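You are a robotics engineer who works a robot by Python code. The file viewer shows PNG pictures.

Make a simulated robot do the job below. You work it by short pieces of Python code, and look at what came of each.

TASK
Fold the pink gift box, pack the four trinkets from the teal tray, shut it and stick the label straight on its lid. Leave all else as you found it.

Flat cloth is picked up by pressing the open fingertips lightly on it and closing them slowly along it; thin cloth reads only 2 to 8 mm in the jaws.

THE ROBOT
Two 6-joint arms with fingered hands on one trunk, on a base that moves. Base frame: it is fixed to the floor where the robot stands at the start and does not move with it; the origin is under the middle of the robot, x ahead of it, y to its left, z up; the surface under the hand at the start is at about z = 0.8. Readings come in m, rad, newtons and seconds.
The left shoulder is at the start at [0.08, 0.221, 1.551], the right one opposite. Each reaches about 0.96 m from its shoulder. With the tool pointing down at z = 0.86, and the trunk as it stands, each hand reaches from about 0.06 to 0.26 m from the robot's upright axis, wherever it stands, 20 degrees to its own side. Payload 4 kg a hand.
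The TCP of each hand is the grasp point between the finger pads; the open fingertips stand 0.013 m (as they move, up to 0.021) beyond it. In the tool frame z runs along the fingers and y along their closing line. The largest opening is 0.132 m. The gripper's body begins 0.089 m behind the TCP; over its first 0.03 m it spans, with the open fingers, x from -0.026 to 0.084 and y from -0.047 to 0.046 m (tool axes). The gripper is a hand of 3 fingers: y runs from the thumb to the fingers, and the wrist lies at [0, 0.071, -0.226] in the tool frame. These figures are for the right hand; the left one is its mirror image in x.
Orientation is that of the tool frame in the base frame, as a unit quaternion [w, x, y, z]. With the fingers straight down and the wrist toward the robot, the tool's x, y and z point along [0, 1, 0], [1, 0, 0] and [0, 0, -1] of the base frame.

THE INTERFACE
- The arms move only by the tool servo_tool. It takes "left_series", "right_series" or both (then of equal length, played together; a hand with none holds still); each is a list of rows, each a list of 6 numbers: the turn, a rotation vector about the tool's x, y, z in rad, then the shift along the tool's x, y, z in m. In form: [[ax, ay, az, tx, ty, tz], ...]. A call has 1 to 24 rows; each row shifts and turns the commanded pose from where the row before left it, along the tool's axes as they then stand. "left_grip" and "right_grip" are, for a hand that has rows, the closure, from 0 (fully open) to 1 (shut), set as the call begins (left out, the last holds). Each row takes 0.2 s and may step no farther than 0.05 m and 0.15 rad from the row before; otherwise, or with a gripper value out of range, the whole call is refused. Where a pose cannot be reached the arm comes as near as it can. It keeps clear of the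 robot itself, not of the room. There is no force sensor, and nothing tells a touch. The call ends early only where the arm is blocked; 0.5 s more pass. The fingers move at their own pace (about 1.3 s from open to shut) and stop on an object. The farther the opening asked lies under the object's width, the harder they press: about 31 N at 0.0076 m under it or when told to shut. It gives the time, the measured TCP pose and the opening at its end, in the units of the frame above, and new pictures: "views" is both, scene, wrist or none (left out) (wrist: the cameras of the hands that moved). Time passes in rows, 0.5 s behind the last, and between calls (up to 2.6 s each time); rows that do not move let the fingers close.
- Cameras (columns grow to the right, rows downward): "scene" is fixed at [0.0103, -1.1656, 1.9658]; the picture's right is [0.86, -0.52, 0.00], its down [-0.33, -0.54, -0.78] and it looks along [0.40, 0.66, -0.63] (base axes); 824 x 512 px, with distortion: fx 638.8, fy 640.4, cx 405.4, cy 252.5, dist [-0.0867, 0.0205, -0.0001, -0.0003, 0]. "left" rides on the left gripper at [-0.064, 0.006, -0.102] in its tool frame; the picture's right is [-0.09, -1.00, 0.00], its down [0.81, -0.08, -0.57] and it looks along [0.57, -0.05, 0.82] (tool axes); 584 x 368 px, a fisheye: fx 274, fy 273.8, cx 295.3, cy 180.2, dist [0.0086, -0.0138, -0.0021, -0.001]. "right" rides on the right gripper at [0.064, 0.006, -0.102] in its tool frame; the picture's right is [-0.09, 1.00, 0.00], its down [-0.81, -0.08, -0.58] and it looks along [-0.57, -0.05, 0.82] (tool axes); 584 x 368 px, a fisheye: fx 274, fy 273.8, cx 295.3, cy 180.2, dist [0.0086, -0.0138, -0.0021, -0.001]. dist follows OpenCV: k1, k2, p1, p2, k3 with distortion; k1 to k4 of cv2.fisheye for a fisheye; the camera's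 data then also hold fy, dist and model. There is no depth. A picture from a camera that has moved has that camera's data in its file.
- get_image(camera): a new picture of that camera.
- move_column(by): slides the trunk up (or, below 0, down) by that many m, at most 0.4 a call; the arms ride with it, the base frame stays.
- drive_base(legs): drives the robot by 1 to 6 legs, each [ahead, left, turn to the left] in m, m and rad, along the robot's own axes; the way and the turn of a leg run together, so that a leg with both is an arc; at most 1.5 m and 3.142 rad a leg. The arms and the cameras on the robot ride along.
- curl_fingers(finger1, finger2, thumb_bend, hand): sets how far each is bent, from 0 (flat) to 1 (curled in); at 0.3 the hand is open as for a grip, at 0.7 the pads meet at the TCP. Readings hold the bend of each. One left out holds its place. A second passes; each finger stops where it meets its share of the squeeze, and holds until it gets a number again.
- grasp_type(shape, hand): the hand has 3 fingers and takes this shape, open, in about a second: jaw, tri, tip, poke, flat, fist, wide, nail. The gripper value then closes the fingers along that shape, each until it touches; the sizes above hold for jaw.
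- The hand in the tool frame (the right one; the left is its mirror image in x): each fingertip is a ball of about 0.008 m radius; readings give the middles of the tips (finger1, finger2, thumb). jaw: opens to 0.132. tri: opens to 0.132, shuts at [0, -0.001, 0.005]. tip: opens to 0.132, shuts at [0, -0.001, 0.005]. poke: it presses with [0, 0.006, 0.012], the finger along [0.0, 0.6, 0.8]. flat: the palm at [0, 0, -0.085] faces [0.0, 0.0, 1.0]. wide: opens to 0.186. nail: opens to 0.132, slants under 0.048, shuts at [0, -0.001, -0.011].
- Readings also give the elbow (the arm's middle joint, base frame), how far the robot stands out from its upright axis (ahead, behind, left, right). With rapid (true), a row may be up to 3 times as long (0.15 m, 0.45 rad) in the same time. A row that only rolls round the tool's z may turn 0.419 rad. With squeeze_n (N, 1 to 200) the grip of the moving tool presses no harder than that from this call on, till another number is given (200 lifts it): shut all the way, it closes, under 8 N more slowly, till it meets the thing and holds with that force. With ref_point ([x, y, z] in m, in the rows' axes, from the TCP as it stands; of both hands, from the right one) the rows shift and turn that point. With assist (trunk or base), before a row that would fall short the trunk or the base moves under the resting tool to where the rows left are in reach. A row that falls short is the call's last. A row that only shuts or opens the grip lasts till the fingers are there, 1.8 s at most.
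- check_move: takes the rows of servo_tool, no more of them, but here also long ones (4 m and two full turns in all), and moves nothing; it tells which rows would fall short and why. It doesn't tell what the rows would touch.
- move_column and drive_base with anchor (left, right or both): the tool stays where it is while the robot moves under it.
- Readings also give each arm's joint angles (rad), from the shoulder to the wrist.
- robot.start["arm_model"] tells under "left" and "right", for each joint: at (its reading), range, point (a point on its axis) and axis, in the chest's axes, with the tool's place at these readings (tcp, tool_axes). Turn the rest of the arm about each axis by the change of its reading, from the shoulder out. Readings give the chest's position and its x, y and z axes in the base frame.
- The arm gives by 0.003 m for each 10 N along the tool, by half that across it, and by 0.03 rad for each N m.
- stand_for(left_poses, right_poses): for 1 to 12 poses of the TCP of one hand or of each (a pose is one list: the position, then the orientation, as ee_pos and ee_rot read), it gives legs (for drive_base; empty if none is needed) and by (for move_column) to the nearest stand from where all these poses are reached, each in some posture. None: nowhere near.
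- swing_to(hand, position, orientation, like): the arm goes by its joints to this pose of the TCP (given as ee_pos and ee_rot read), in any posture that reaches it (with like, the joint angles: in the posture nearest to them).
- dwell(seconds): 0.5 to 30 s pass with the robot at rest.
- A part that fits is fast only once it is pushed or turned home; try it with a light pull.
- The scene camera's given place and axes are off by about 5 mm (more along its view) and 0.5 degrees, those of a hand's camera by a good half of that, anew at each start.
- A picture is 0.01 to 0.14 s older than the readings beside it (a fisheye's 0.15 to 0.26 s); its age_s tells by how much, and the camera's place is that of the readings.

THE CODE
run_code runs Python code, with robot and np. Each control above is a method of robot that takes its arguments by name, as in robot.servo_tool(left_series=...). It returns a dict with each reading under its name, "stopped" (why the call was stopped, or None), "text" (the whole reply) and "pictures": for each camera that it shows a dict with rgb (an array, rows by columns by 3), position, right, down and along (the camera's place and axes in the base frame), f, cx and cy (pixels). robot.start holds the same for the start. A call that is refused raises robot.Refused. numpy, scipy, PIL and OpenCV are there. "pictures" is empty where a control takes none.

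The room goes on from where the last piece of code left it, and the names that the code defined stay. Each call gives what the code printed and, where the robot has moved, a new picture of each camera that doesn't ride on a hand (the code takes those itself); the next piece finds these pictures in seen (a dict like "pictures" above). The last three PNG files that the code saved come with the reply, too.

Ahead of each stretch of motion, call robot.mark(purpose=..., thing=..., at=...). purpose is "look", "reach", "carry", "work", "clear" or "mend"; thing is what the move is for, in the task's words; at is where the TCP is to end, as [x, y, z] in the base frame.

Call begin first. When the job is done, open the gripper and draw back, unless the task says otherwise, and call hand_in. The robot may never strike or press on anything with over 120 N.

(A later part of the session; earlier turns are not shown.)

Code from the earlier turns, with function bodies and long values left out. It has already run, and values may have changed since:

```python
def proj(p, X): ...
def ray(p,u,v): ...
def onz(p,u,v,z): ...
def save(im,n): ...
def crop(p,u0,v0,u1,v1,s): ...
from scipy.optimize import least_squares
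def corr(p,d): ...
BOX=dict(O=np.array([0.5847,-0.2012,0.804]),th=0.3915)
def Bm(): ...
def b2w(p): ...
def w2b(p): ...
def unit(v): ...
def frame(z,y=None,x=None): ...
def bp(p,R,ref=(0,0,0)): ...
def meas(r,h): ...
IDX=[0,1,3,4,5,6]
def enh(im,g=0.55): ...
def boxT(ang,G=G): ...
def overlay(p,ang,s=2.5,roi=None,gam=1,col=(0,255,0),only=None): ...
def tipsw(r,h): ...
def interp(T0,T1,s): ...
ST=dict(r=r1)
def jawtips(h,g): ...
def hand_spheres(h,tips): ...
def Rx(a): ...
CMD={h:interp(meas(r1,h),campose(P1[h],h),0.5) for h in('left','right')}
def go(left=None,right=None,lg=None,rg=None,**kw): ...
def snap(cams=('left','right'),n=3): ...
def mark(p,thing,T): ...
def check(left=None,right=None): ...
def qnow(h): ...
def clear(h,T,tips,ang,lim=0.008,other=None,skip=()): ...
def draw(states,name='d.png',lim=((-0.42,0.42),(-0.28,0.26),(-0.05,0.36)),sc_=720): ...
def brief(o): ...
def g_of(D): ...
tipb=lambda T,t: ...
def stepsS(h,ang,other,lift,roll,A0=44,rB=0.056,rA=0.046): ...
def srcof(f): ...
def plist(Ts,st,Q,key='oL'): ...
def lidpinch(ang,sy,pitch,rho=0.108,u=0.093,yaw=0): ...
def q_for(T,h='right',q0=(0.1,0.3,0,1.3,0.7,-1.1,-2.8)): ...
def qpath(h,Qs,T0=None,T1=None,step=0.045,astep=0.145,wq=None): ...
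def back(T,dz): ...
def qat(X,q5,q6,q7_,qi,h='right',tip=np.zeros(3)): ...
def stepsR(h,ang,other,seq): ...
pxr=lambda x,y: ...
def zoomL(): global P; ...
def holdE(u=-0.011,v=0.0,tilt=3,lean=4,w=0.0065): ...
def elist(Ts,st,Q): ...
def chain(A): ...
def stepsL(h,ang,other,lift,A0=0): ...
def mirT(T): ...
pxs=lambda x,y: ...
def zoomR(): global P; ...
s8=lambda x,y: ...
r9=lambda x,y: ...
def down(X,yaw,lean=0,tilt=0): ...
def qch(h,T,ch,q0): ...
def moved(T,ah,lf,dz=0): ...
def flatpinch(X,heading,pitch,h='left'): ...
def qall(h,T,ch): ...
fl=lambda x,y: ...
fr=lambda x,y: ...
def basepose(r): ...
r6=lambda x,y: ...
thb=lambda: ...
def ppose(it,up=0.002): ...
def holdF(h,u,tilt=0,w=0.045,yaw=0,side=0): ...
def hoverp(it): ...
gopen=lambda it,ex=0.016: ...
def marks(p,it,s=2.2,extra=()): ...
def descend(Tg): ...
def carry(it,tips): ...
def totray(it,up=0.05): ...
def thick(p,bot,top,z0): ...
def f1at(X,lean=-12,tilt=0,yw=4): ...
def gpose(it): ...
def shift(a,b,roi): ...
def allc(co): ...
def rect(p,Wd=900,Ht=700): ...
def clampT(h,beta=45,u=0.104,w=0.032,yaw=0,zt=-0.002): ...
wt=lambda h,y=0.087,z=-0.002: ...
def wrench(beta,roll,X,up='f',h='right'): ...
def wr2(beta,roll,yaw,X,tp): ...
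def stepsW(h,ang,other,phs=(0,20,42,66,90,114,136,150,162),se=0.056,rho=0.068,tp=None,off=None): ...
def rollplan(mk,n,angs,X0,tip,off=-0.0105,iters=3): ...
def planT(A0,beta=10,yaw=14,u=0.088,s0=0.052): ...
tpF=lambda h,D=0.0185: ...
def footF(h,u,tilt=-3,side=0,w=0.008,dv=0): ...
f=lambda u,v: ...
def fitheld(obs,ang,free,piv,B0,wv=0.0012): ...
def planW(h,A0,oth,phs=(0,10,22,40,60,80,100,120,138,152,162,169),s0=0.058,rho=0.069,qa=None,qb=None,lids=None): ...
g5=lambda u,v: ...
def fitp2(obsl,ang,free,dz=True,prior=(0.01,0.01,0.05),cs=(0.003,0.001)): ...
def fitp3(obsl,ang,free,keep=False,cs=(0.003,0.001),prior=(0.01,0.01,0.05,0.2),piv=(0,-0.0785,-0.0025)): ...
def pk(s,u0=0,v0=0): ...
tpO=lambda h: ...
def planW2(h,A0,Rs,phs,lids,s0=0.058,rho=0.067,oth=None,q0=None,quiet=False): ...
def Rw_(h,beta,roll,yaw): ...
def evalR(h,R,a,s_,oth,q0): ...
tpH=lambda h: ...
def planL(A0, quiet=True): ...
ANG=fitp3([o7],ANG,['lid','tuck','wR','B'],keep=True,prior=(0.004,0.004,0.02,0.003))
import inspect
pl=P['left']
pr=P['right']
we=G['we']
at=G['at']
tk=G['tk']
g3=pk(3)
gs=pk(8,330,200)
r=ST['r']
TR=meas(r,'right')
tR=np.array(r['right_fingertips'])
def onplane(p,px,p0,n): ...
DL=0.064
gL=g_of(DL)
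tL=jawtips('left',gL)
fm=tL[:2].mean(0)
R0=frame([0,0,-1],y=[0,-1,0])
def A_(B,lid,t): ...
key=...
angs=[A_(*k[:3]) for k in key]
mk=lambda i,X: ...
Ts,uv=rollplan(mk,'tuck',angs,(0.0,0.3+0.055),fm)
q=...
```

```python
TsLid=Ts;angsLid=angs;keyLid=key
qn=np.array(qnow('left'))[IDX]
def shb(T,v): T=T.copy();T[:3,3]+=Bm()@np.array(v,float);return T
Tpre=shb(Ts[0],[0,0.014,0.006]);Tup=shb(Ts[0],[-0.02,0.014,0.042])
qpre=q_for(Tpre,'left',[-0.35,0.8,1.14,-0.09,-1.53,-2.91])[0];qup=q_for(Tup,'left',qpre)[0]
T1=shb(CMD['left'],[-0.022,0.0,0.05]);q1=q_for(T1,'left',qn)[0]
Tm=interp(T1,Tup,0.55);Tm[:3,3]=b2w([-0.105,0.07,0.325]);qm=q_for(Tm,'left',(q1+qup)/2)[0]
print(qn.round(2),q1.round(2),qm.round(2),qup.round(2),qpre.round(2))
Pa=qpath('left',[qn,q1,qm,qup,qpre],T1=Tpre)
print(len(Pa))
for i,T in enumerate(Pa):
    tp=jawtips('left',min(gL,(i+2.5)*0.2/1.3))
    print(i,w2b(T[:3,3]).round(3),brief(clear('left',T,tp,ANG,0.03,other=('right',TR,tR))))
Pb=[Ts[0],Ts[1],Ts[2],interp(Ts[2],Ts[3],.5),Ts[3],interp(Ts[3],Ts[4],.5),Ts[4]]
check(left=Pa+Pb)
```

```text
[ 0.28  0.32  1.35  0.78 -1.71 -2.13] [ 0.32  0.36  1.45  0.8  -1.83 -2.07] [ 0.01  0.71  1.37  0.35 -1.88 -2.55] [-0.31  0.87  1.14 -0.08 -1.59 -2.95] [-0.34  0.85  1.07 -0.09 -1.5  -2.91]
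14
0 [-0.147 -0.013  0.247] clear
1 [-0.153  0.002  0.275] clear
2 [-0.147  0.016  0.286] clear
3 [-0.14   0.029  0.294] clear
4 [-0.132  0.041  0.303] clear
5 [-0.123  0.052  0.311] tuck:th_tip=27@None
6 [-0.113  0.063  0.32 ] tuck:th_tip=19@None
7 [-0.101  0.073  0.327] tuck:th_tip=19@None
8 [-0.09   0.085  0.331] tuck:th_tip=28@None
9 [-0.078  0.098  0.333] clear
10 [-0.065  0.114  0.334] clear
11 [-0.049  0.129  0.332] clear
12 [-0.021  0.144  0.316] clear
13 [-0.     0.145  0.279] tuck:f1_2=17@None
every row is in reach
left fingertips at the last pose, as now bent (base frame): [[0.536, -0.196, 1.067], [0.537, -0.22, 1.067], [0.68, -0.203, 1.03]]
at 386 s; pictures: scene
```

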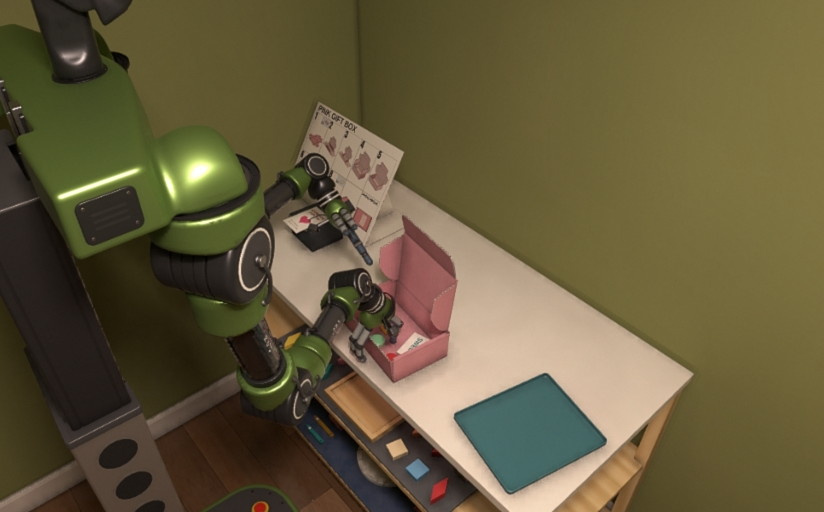

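```python
mark('reach','lid of the pink gift box',Tpre)
go(left=Pa,lg=gL)
P0=snap(['left'],2)
a0=overlay(P0['left'],ANG,3)
save(a0,'a.png')
```

```text
left t 390.2 tcp [-0.001   0.1422  0.2818] err mm [-1.  -2.3  2.4] deg [ 0.1 -0.5 -0. ] gap 0.0463 q [-0.34  0.85  1.06 -0.09 -1.5  -2.91] 
   tips tool [[-12.3, 30.6, 6.5], [12.2, 30.3, 4.9], [0.1, -33.2, 4.2]] box [[-13.4, 111.0, 283.8], [11.1, 111.7, 285.5], [-0.8, 173.0, 268.6]]
at 390 s; pictures: scene, a.png
```

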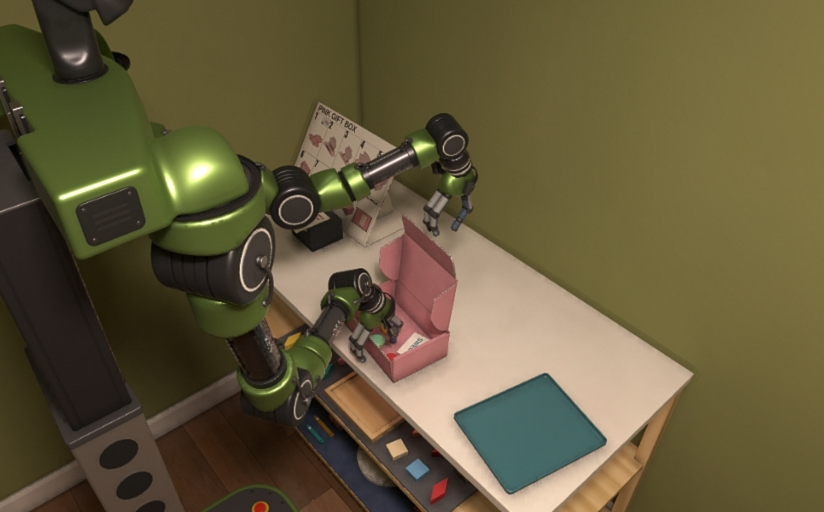

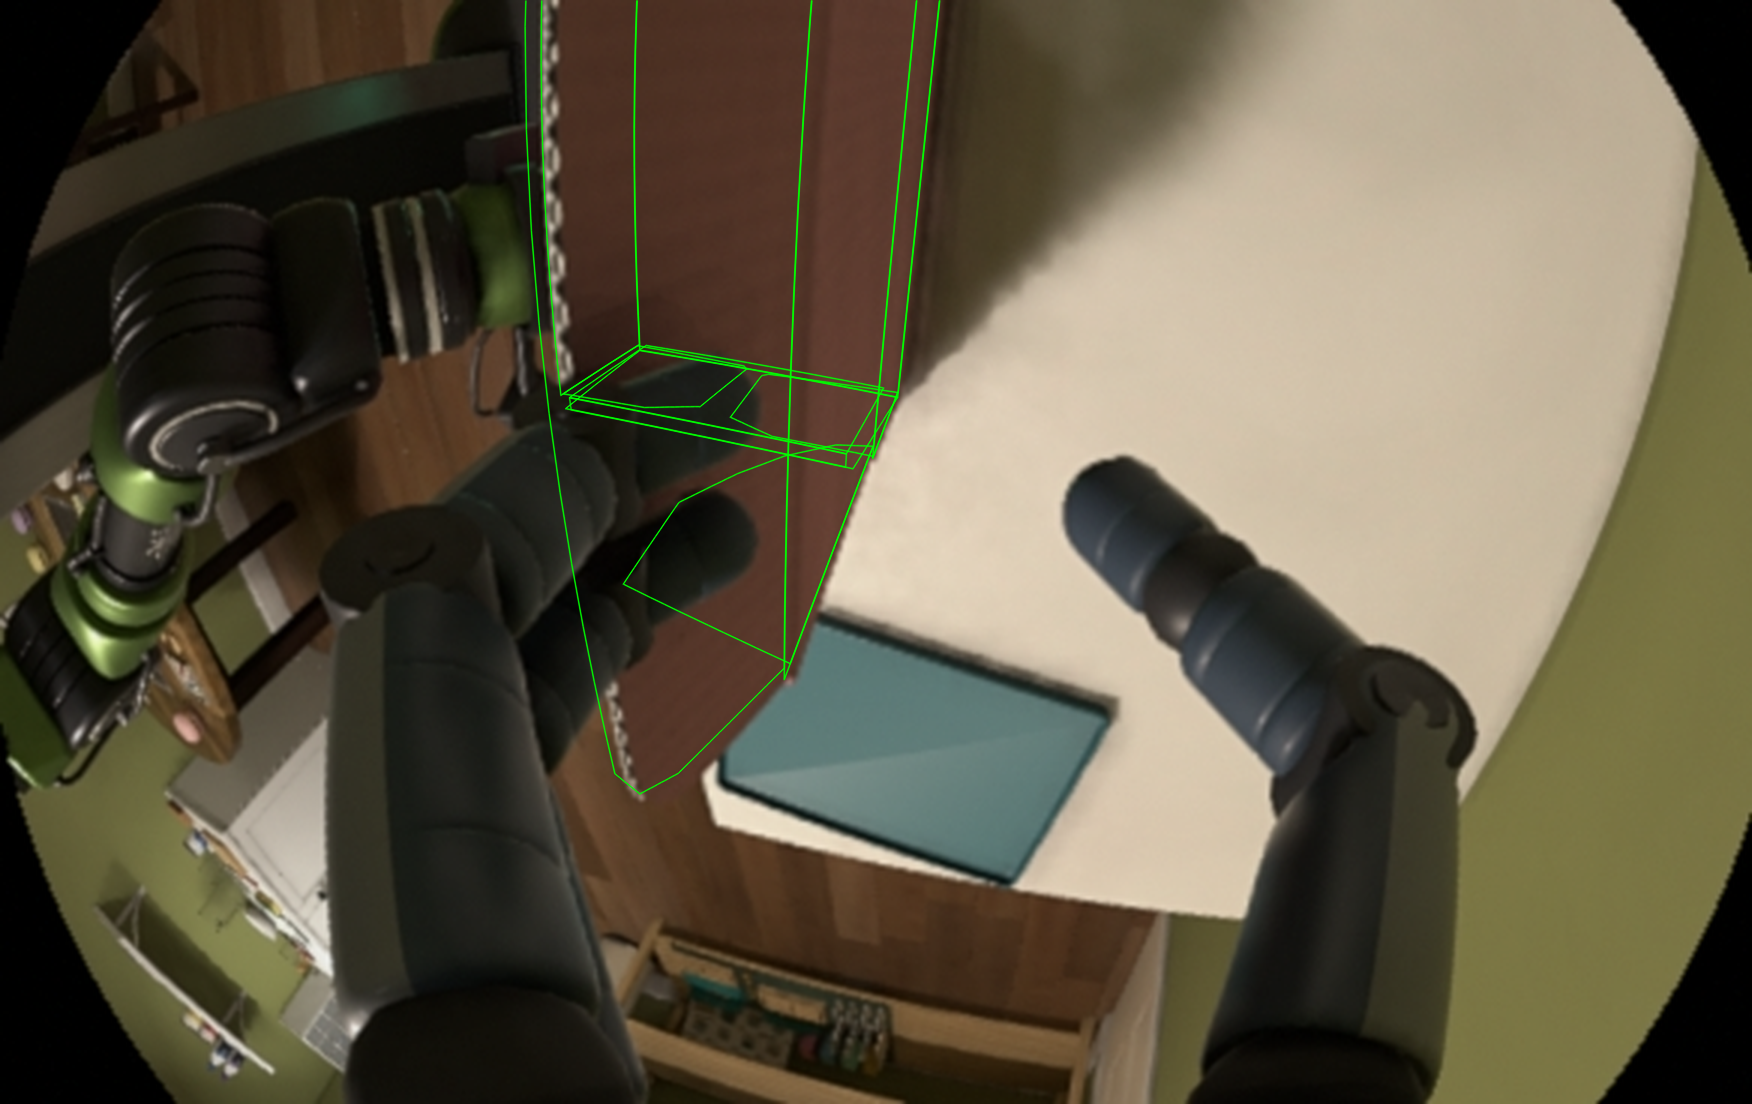

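```python
Pb=[shb(T,[0,0.001,-0.002]) for T in [Ts[0],interp(Ts[0],Ts[1],.5),Ts[1],interp(Ts[1],Ts[2],.5),Ts[2],interp(Ts[2],Ts[3],.5),Ts[3],interp(Ts[3],Ts[4],.5),Ts[4]]]
mark('work','lid of the pink gift box',Pb[-1])
go(left=Pb)
P=snap(['left','right','scene'],3)
a=angs[4]
save(overlay(P['left'],a,3),'a.png');save(overlay(P['scene'],a,8,roi=(330,200,480,400)),'c.png');save(overlay(P['right'],a,2),'b.png')
```

```text
left t 392.6 tcp [0.0004 0.036  0.2471] err mm [ 0.4 -1.3  3.8] deg [ 0.  -0.6  0.1] gap 0.0476 q [-0.39  0.52  1.56 -0.12 -1.66 -2.88] 
   tips tool [[-12.0, 31.6, 4.6], [12.2, 30.3, 4.9], [0.1, -33.2, 4.2]] box [[-11.6, 4.3, 250.7], [12.6, 5.5, 250.3], [0.6, 67.0, 234.5]]
at 393 s; pictures: scene, a.png, c.png, b.png
```

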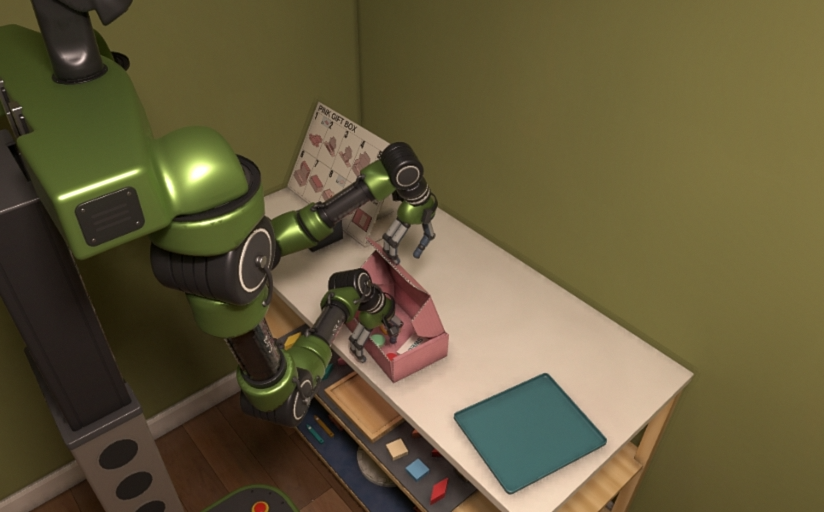

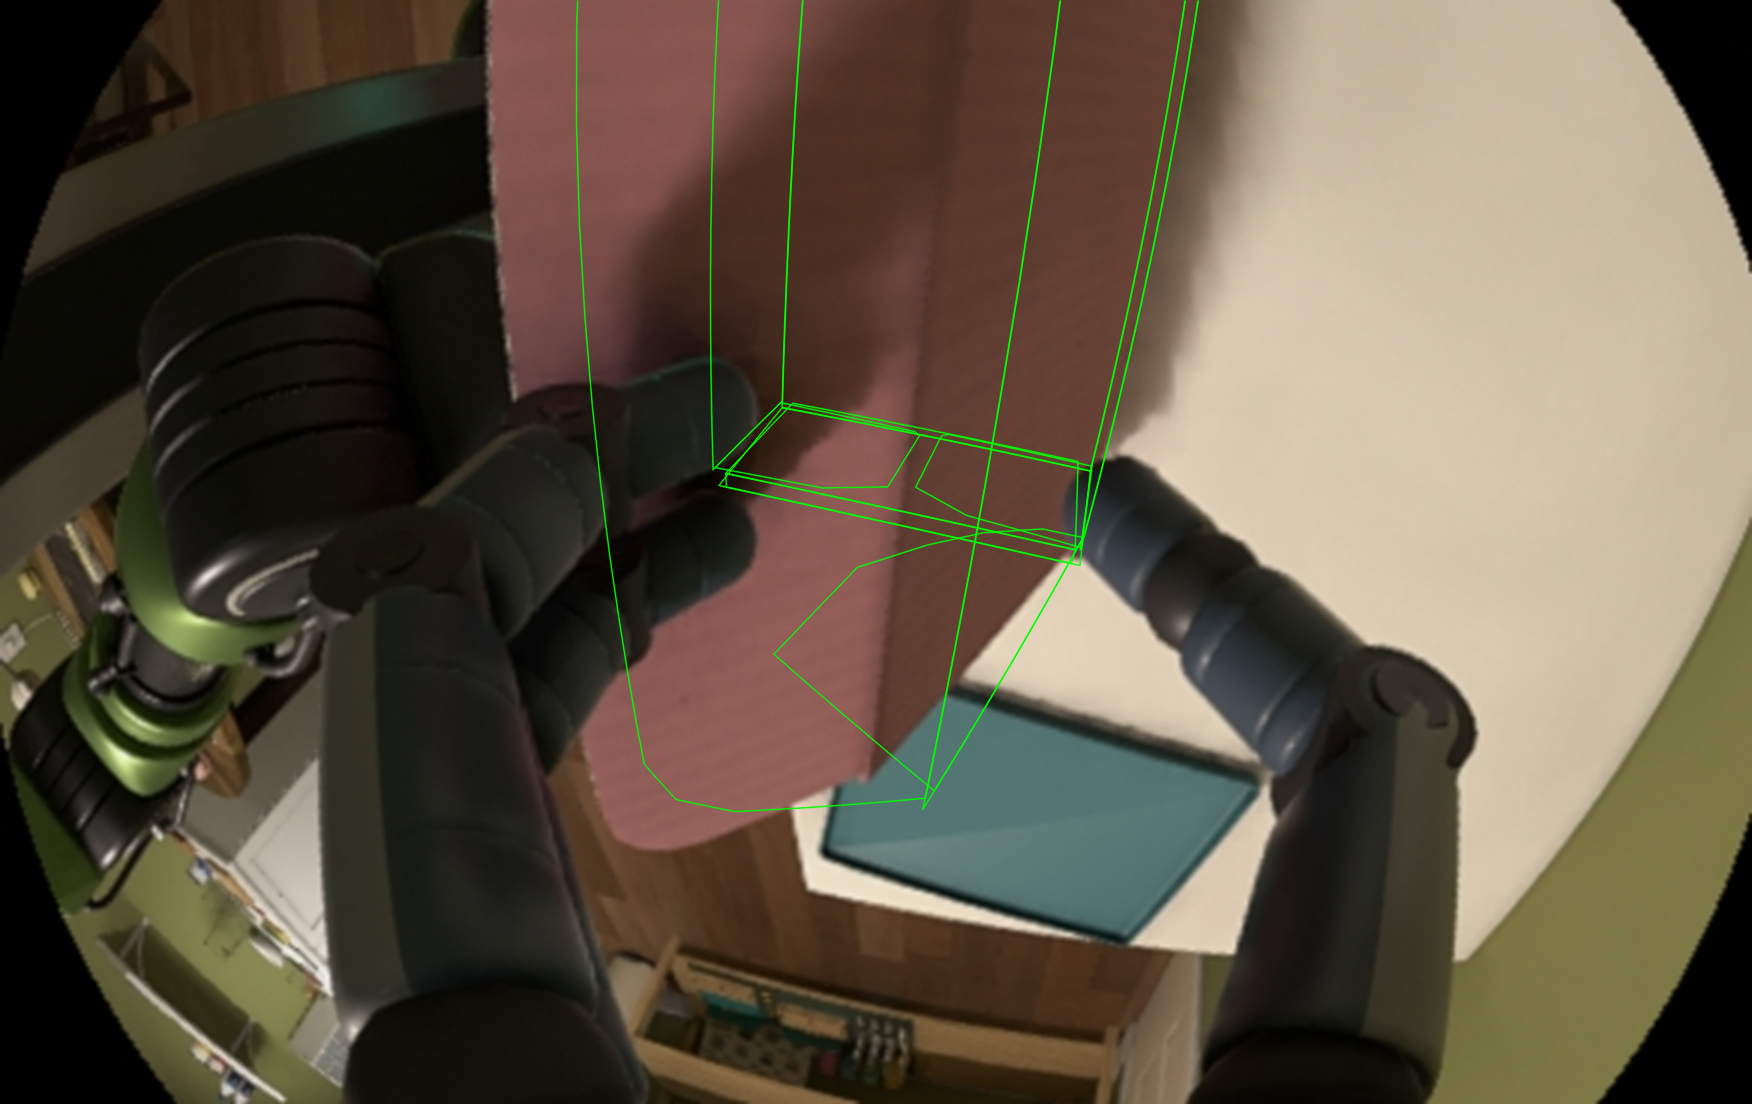

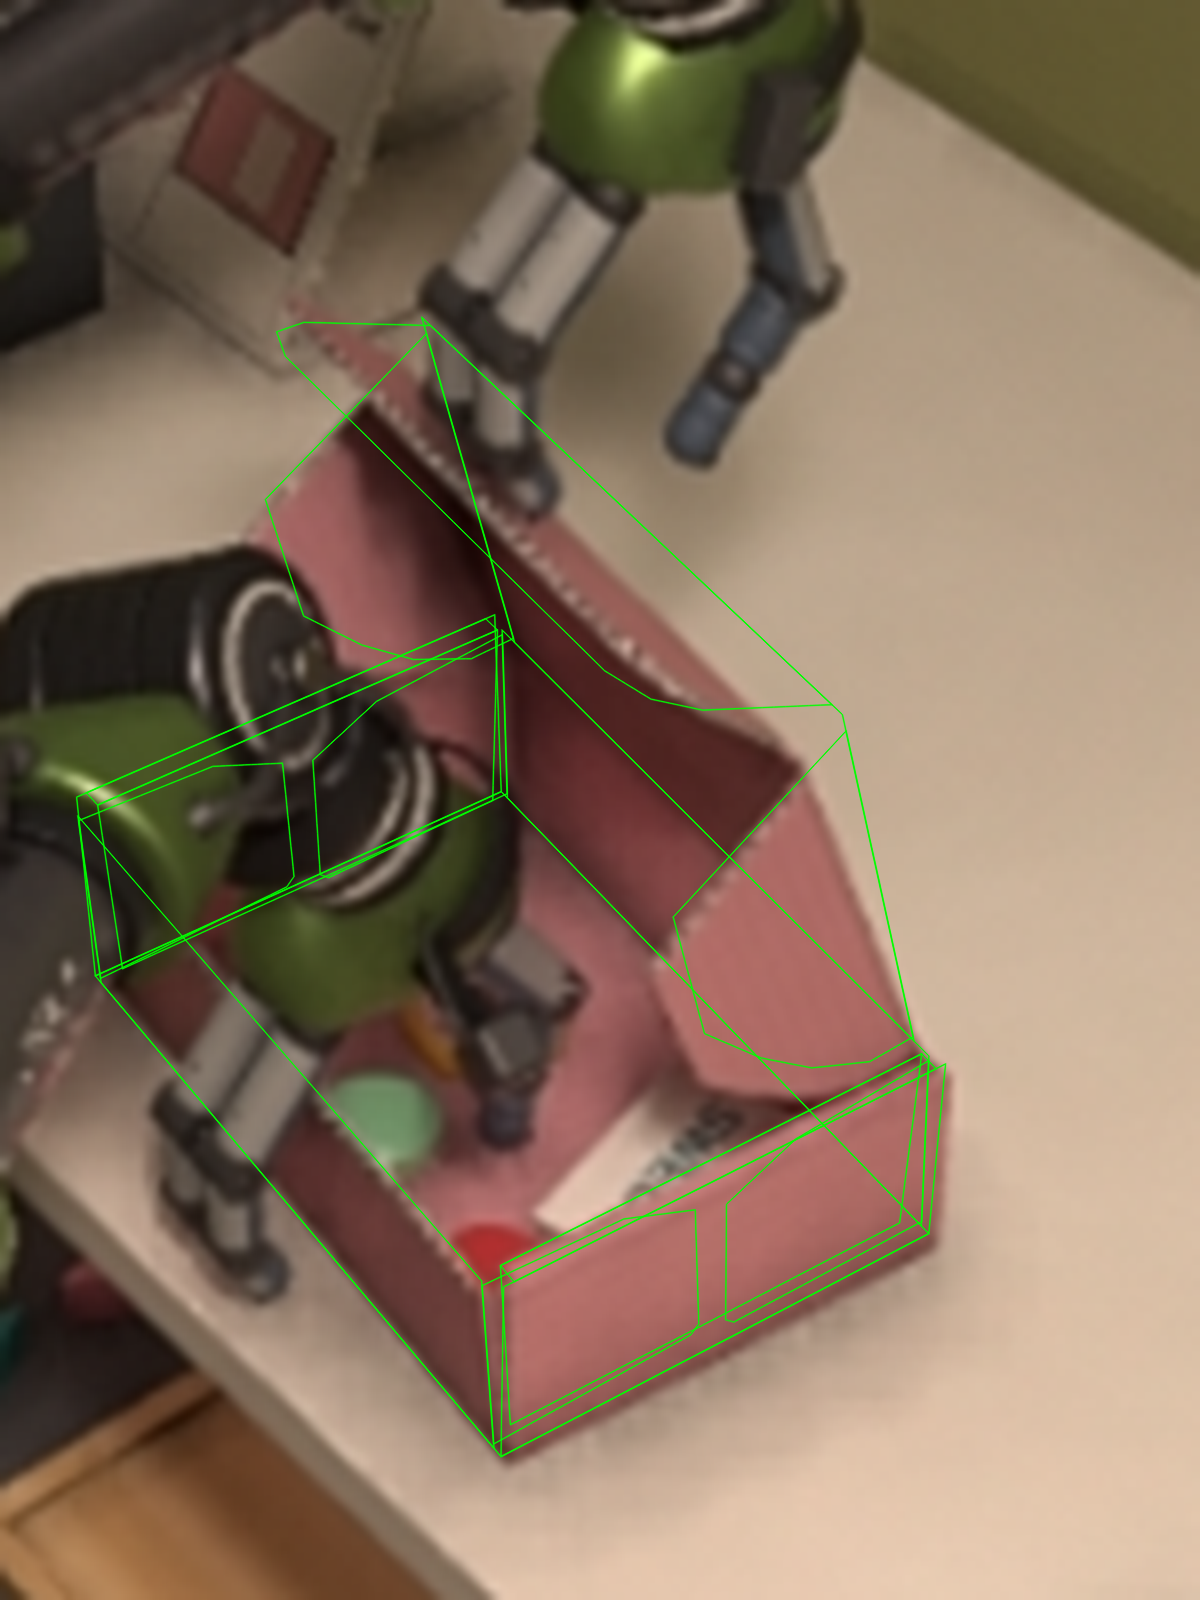

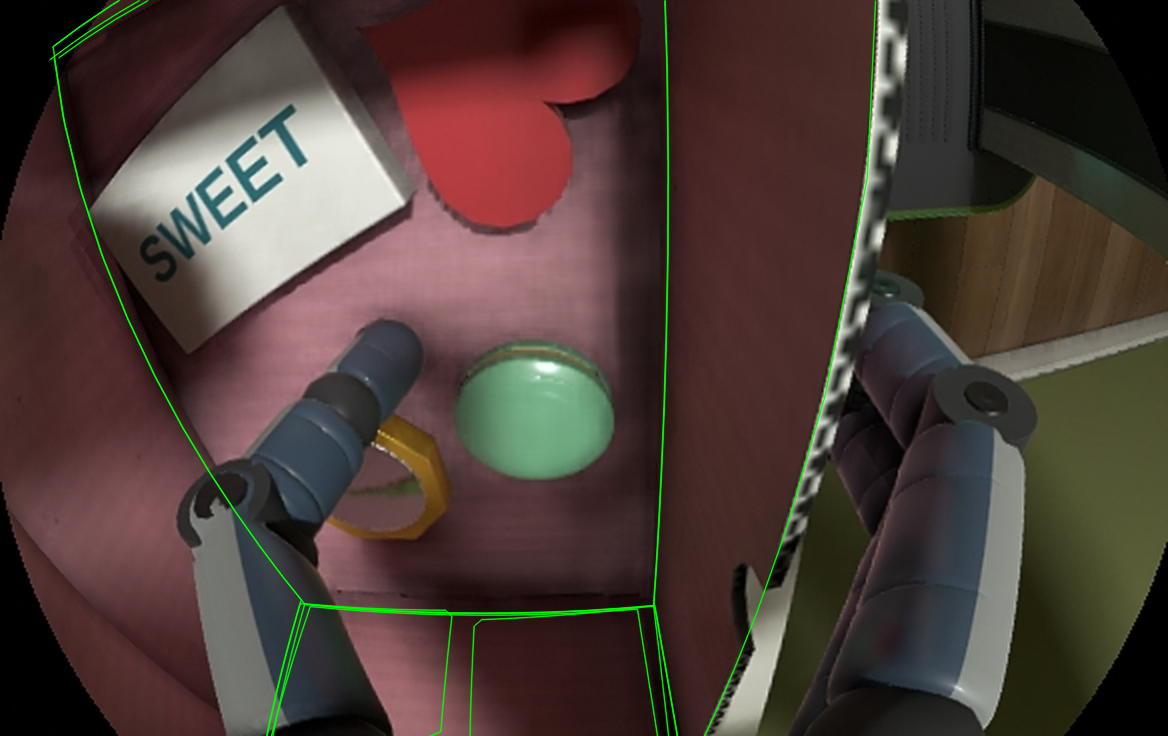

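```python
pl=P['left'];ps=P['scene']
save(enh(crop(pl,0,0,584,368,3),0.8),'a.png')
def fitlines(obs,ang,free,boxfree=False,prior=(0.003,0.003,0.015),keep=False,cs=(0.003,0.001)):
    """obs: (pic,panel,(uvA),(uvB) or None,pixel): point or point-on-edge"""
    ang=dict(ang);a0_=dict(ang);O0=BOX['O'].copy();t0=BOX['th'];nf=len(free);pics=[]
    for o in obs:
        if not any(o[0] is p for p in pics): pics.append(o[0])
    def rs(x):
        if boxfree: BOX['O']=O0+[x[0],x[1],0];BOX['th']=t0+x[2]
        ang.update({k:a0_.get(k,0)+x[3+j] for j,k in enumerate(free)});Tn=boxT(ang)[1];out=[];pri=list(x[:3]/prior)+[x[3+j]/(3 if k in('B','F') else 40) for j,k in enumerate(free)]
        pc=[]
        for k,p in enumerate(pics):
            v=x[3+nf+6*k:9+nf+6*k];pc.append(corr(p,v));pri+=list(v[:3]/cs[0])+list(v[3:]/cs[1])
        e=[]
        for p,n,A,B_,px in obs:
            p=pc[[p is q for q in pics].index(True)];W=lambda q:b2w((Tn[n]@np.r_[q[0],q[1],q[2] if len(q)>2 else 0,1])[:3])
            if B_ is None: dd=proj(p,W(A))-px;out+=list(dd);e.append(np.hypot(*dd))
            else:
                nn=unit(np.cross(W(A)-p['position'],W(B_)-p['position']));dd=unit(ray(p,*px))@nn*p['f'];out.append(dd);e.append(dd)
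        rs.e=np.array(e);return np.r_[out,pri]
    so=least_squares(rs,np.zeros(3+nf+6*len(pics)),x_scale='jac',loss='soft_l1');rs(so.x)
    print('moved',((BOX['O']-O0)@Bm()*1000).round(1),'th %.2f'%np.degrees(BOX['th']),{k:round(float(ang[k]),1) for k in free},'res',rs.e.round(1))
    if not keep: BOX.update(O=O0,th=t0)
    return ang
o=-0.0025
obs=[(pl,'lid',(.107,.30,o),None,g3(868,784)),(pl,'tuck',(-.1,tk,o),(.1,tk,o),g3(492,100)),(pl,'tuck',(-.1,tk,o),(.1,tk,o),g3(514,380)),(pl,'tuck',(-.1,tk,o),(.1,tk,o),g3(585,740)),(pl,'lid',(-.1,.3,o),(.1,.3,o),g3(950,100)),(pl,'lid',(-.1,.3,o),(.1,.3,o),g3(905,500)),(pl,'lid',(.107,.16,o),(.107,.3,o),g3(1040,590)),
(ps,'lid',(.107,.30,o),None,gs(803,762)),(ps,'wR',(we,.2695,-.001),None,gs(655,965)),(ps,'wL',(-we,.2695,-.001),None,gs(245,535))]
a=fitlines(obs,{**ANG,'B':91,'lid':20,'tuck':30},['B','lid','tuck'])
r=ST['r'];Tn=boxT(a)[1]
for t in w2b(tipsw(r,'left')): print((np.linalg.inv(Tn['tuck'])@np.r_[t,1])[:3]-[0,.3,0])
print(brief(clear('right',meas(r,'right'),np.array(r['right_fingertips']),a,0.04,skip=('base','F','table','B'))))
save(overlay(pl,a,3),'b.png');save(overlay(ps,a,8,roi=(330,200,480,400)),'c.png')
```

```text
moved [0. 0. 0.] th 1.98 {'B': 91.9, 'lid': 17.1, 'tuck': 42.9} res [ 0.6 -0.1  0.2 -0.3  0.  -0.4  0.2  2.   0.7  0.9]
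[-0.0116  0.0367 -0.0213]
[ 0.0126  0.0355 -0.0215]
[ 0.0006 -0.0263 -0.0366]
tuck:cuff=28@None sR:cam=37@None iR:cam=37@None wR:cam=30@None
at 393 s; pictures: a.png, b.png, c.png
```

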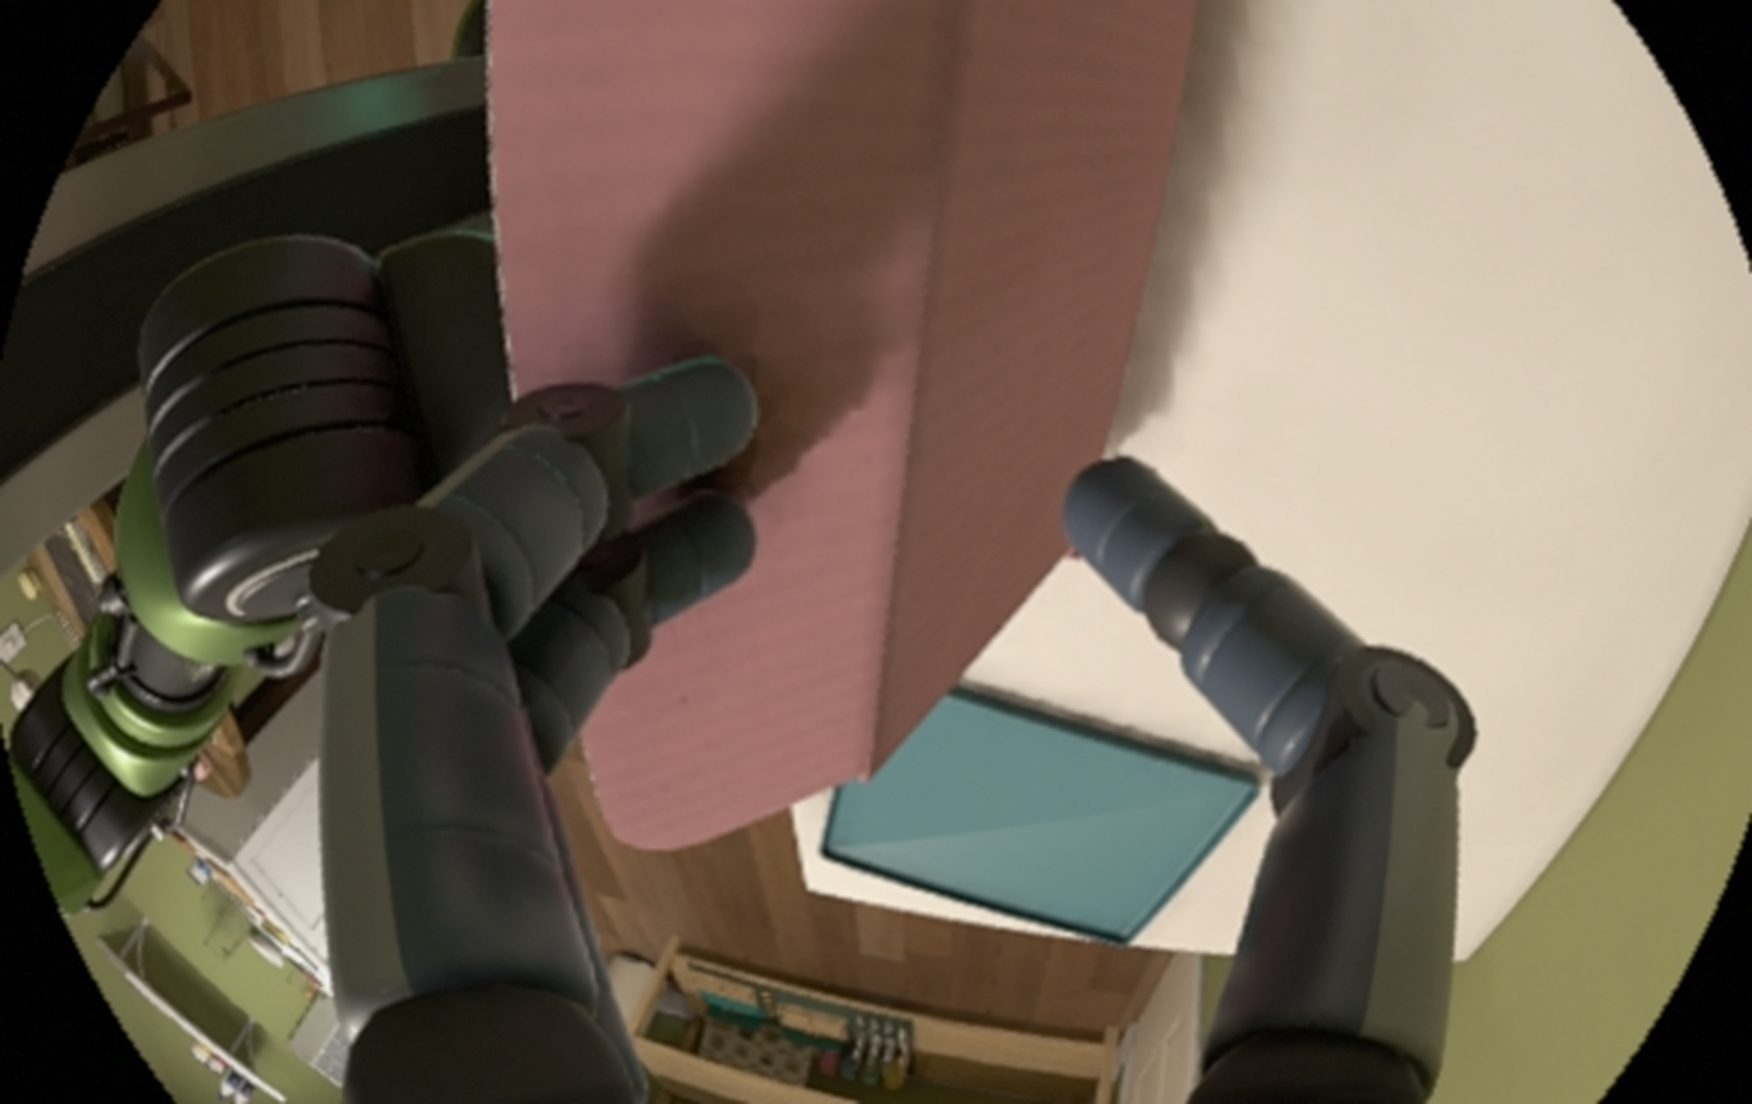

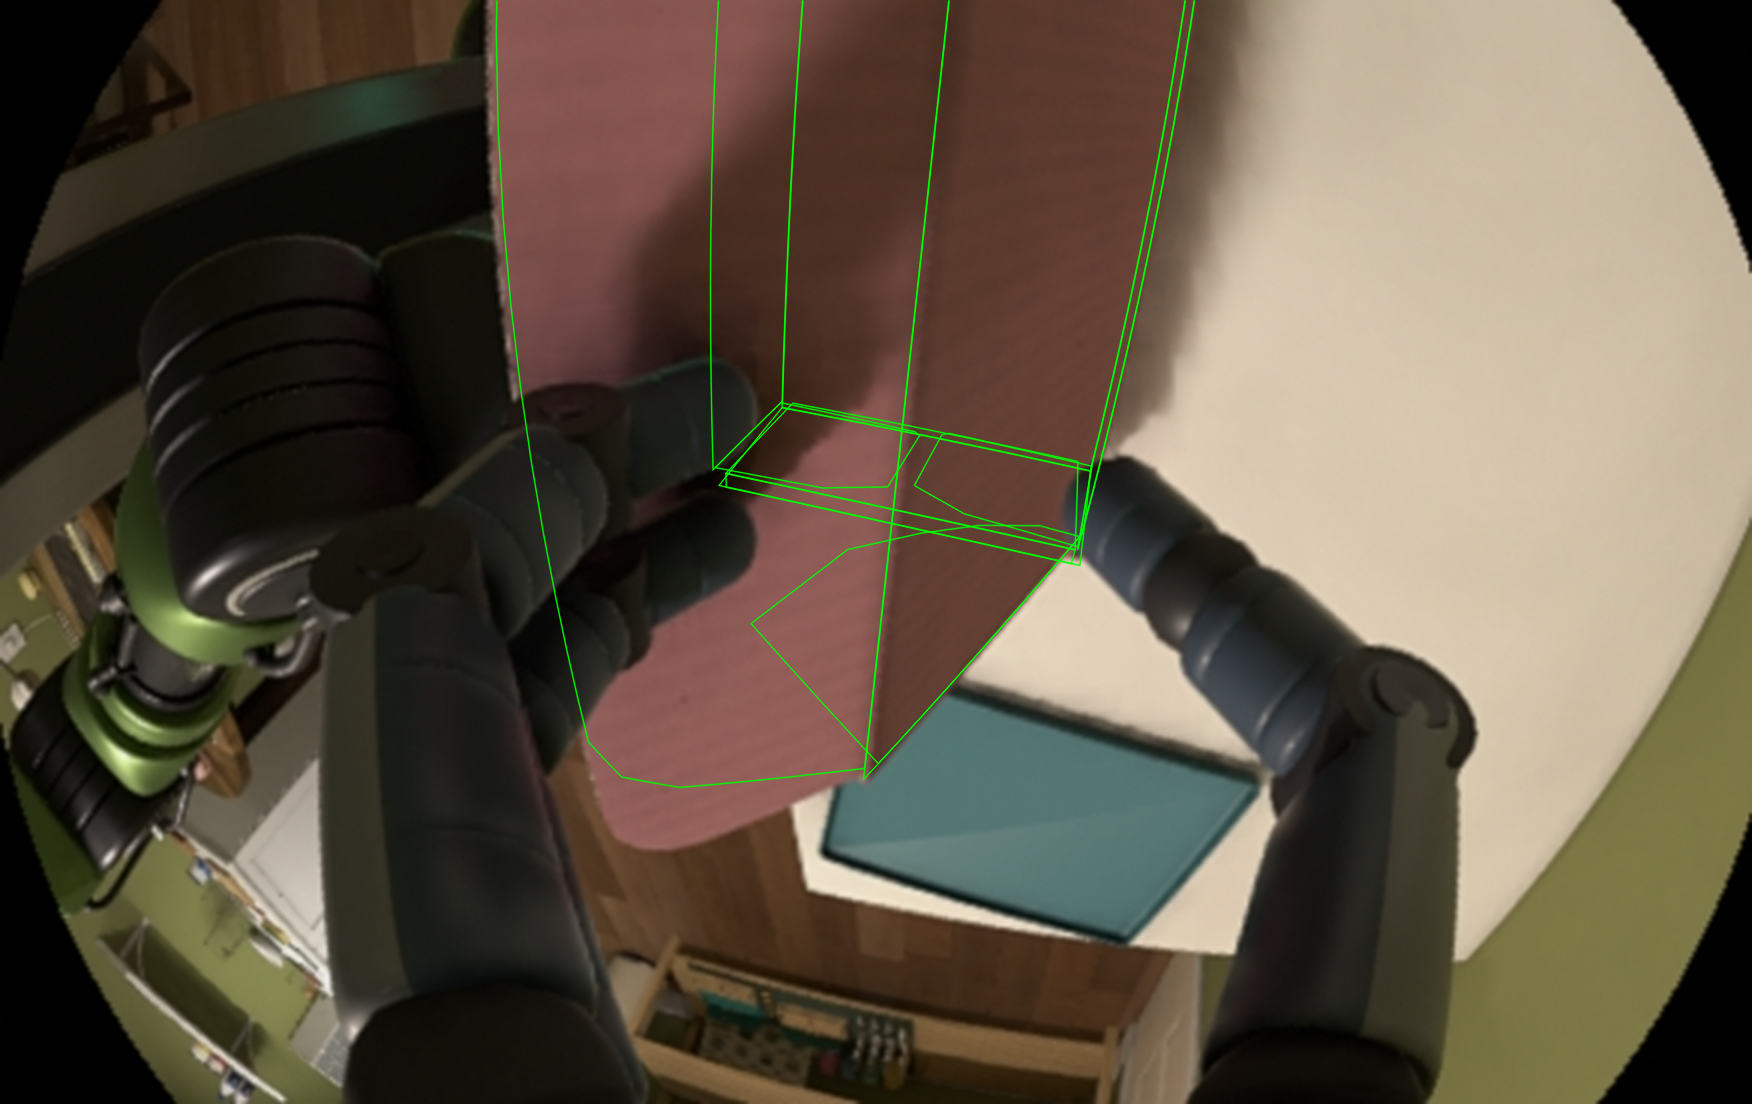

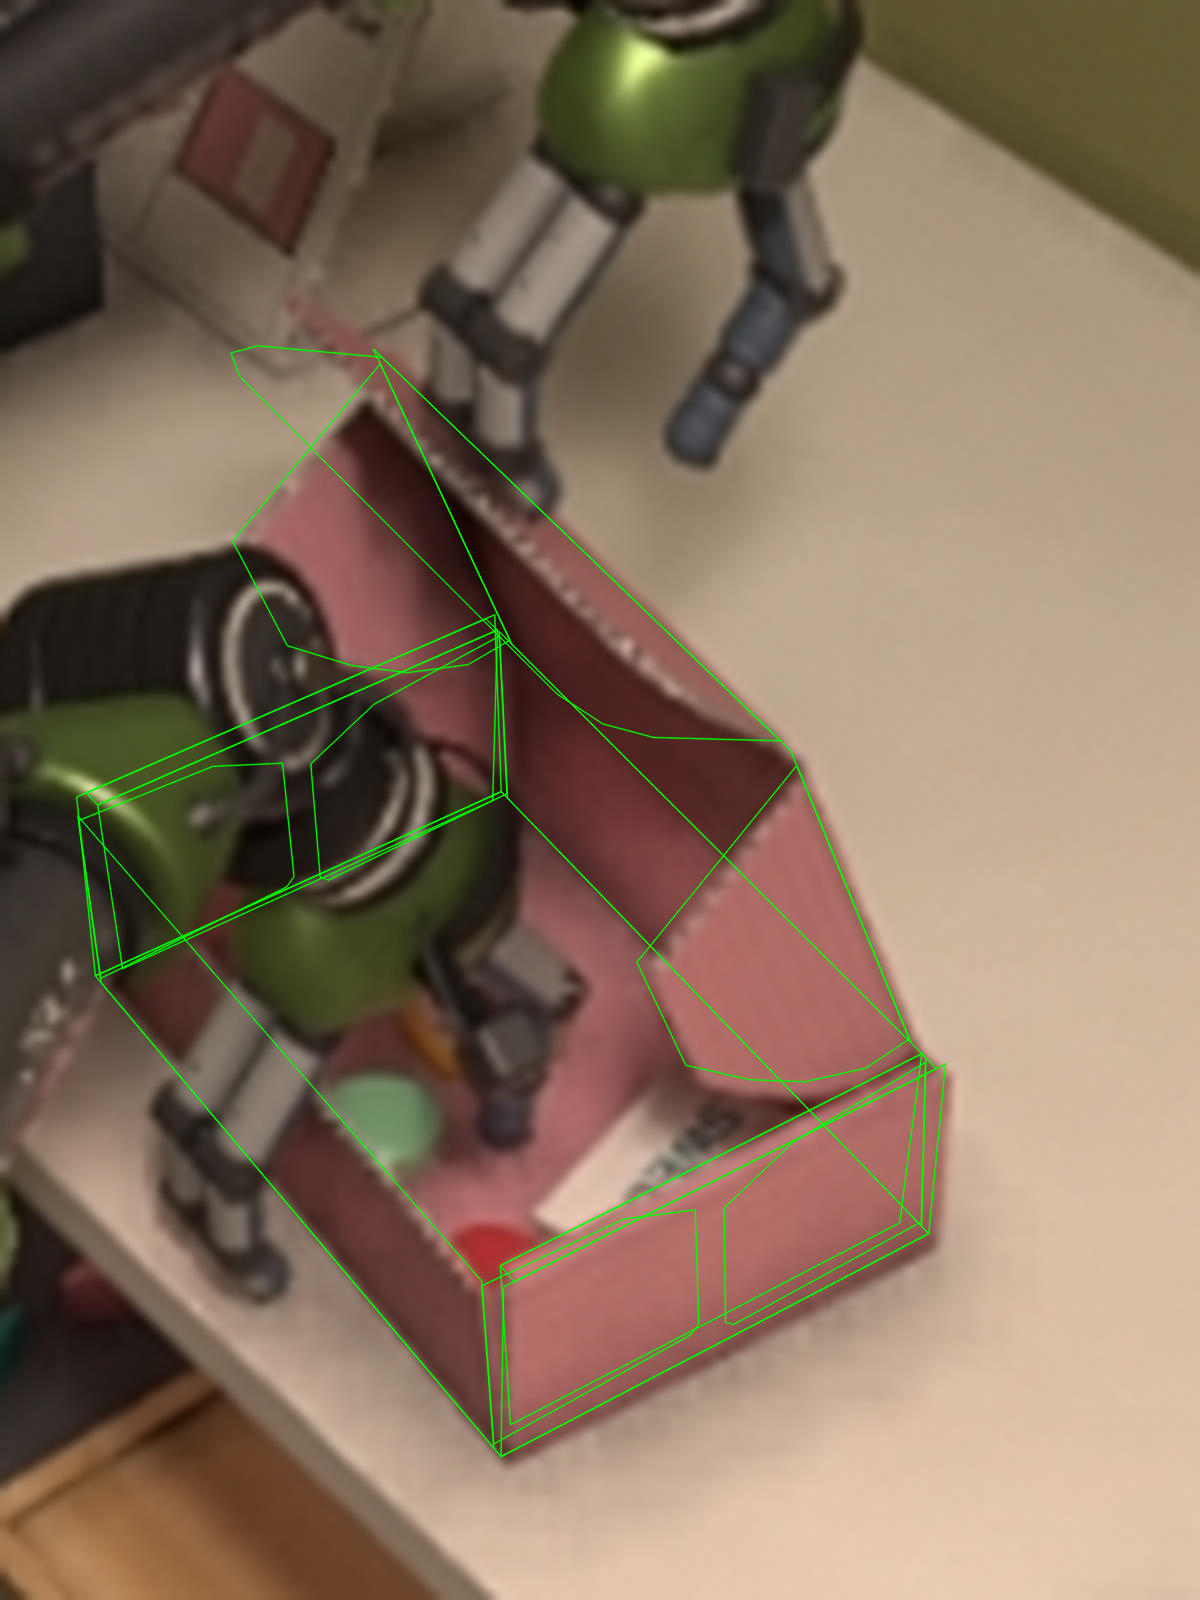

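```python
obs2=obs+[(ps,'tuck',(-.1,tk,-.001),(.1,tk,-.001),gs(385,402)),(ps,'tuck',(-.1,tk,-.001),(.1,tk,-.001),gs(600,622)),(pl,'tuck',(at,.3,o),(at,.35,o),g3(760,818))]
a=fitlines(obs2,{**ANG,'B':91,'lid':18,'tuck':22},['B','lid','tuck'])
r=ST['r'];Tn=boxT(a)[1]
for t in w2b(tipsw(r,'left')): print((np.linalg.inv(Tn['tuck'])@np.r_[t,1])[:3]-[0,.3,0])
print(brief(clear('right',meas(r,'right'),np.array(r['right_fingertips']),a,0.04,skip=('base','F','table','B'))))
save(overlay(pl,a,3),'b.png');save(overlay(ps,a,8,roi=(330,200,480,400)),'c.png')
```

```text
moved [0. 0. 0.] th 1.98 {'B': 91.6, 'lid': 17.5, 'tuck': 24.0} res [ 0.8 -0.2  0.  -0.4  0.2 -0.3  0.4  1.8  0.8  1.  -0.3  0.6  0. ]
[-0.0116  0.0417 -0.0085]
[ 0.0126  0.0406 -0.0091]
[ 0.0006 -0.013  -0.0432]
sR:cam=37@None iR:cam=37@None wR:cam=30@None
at 393 s; pictures: b.png, c.png
```

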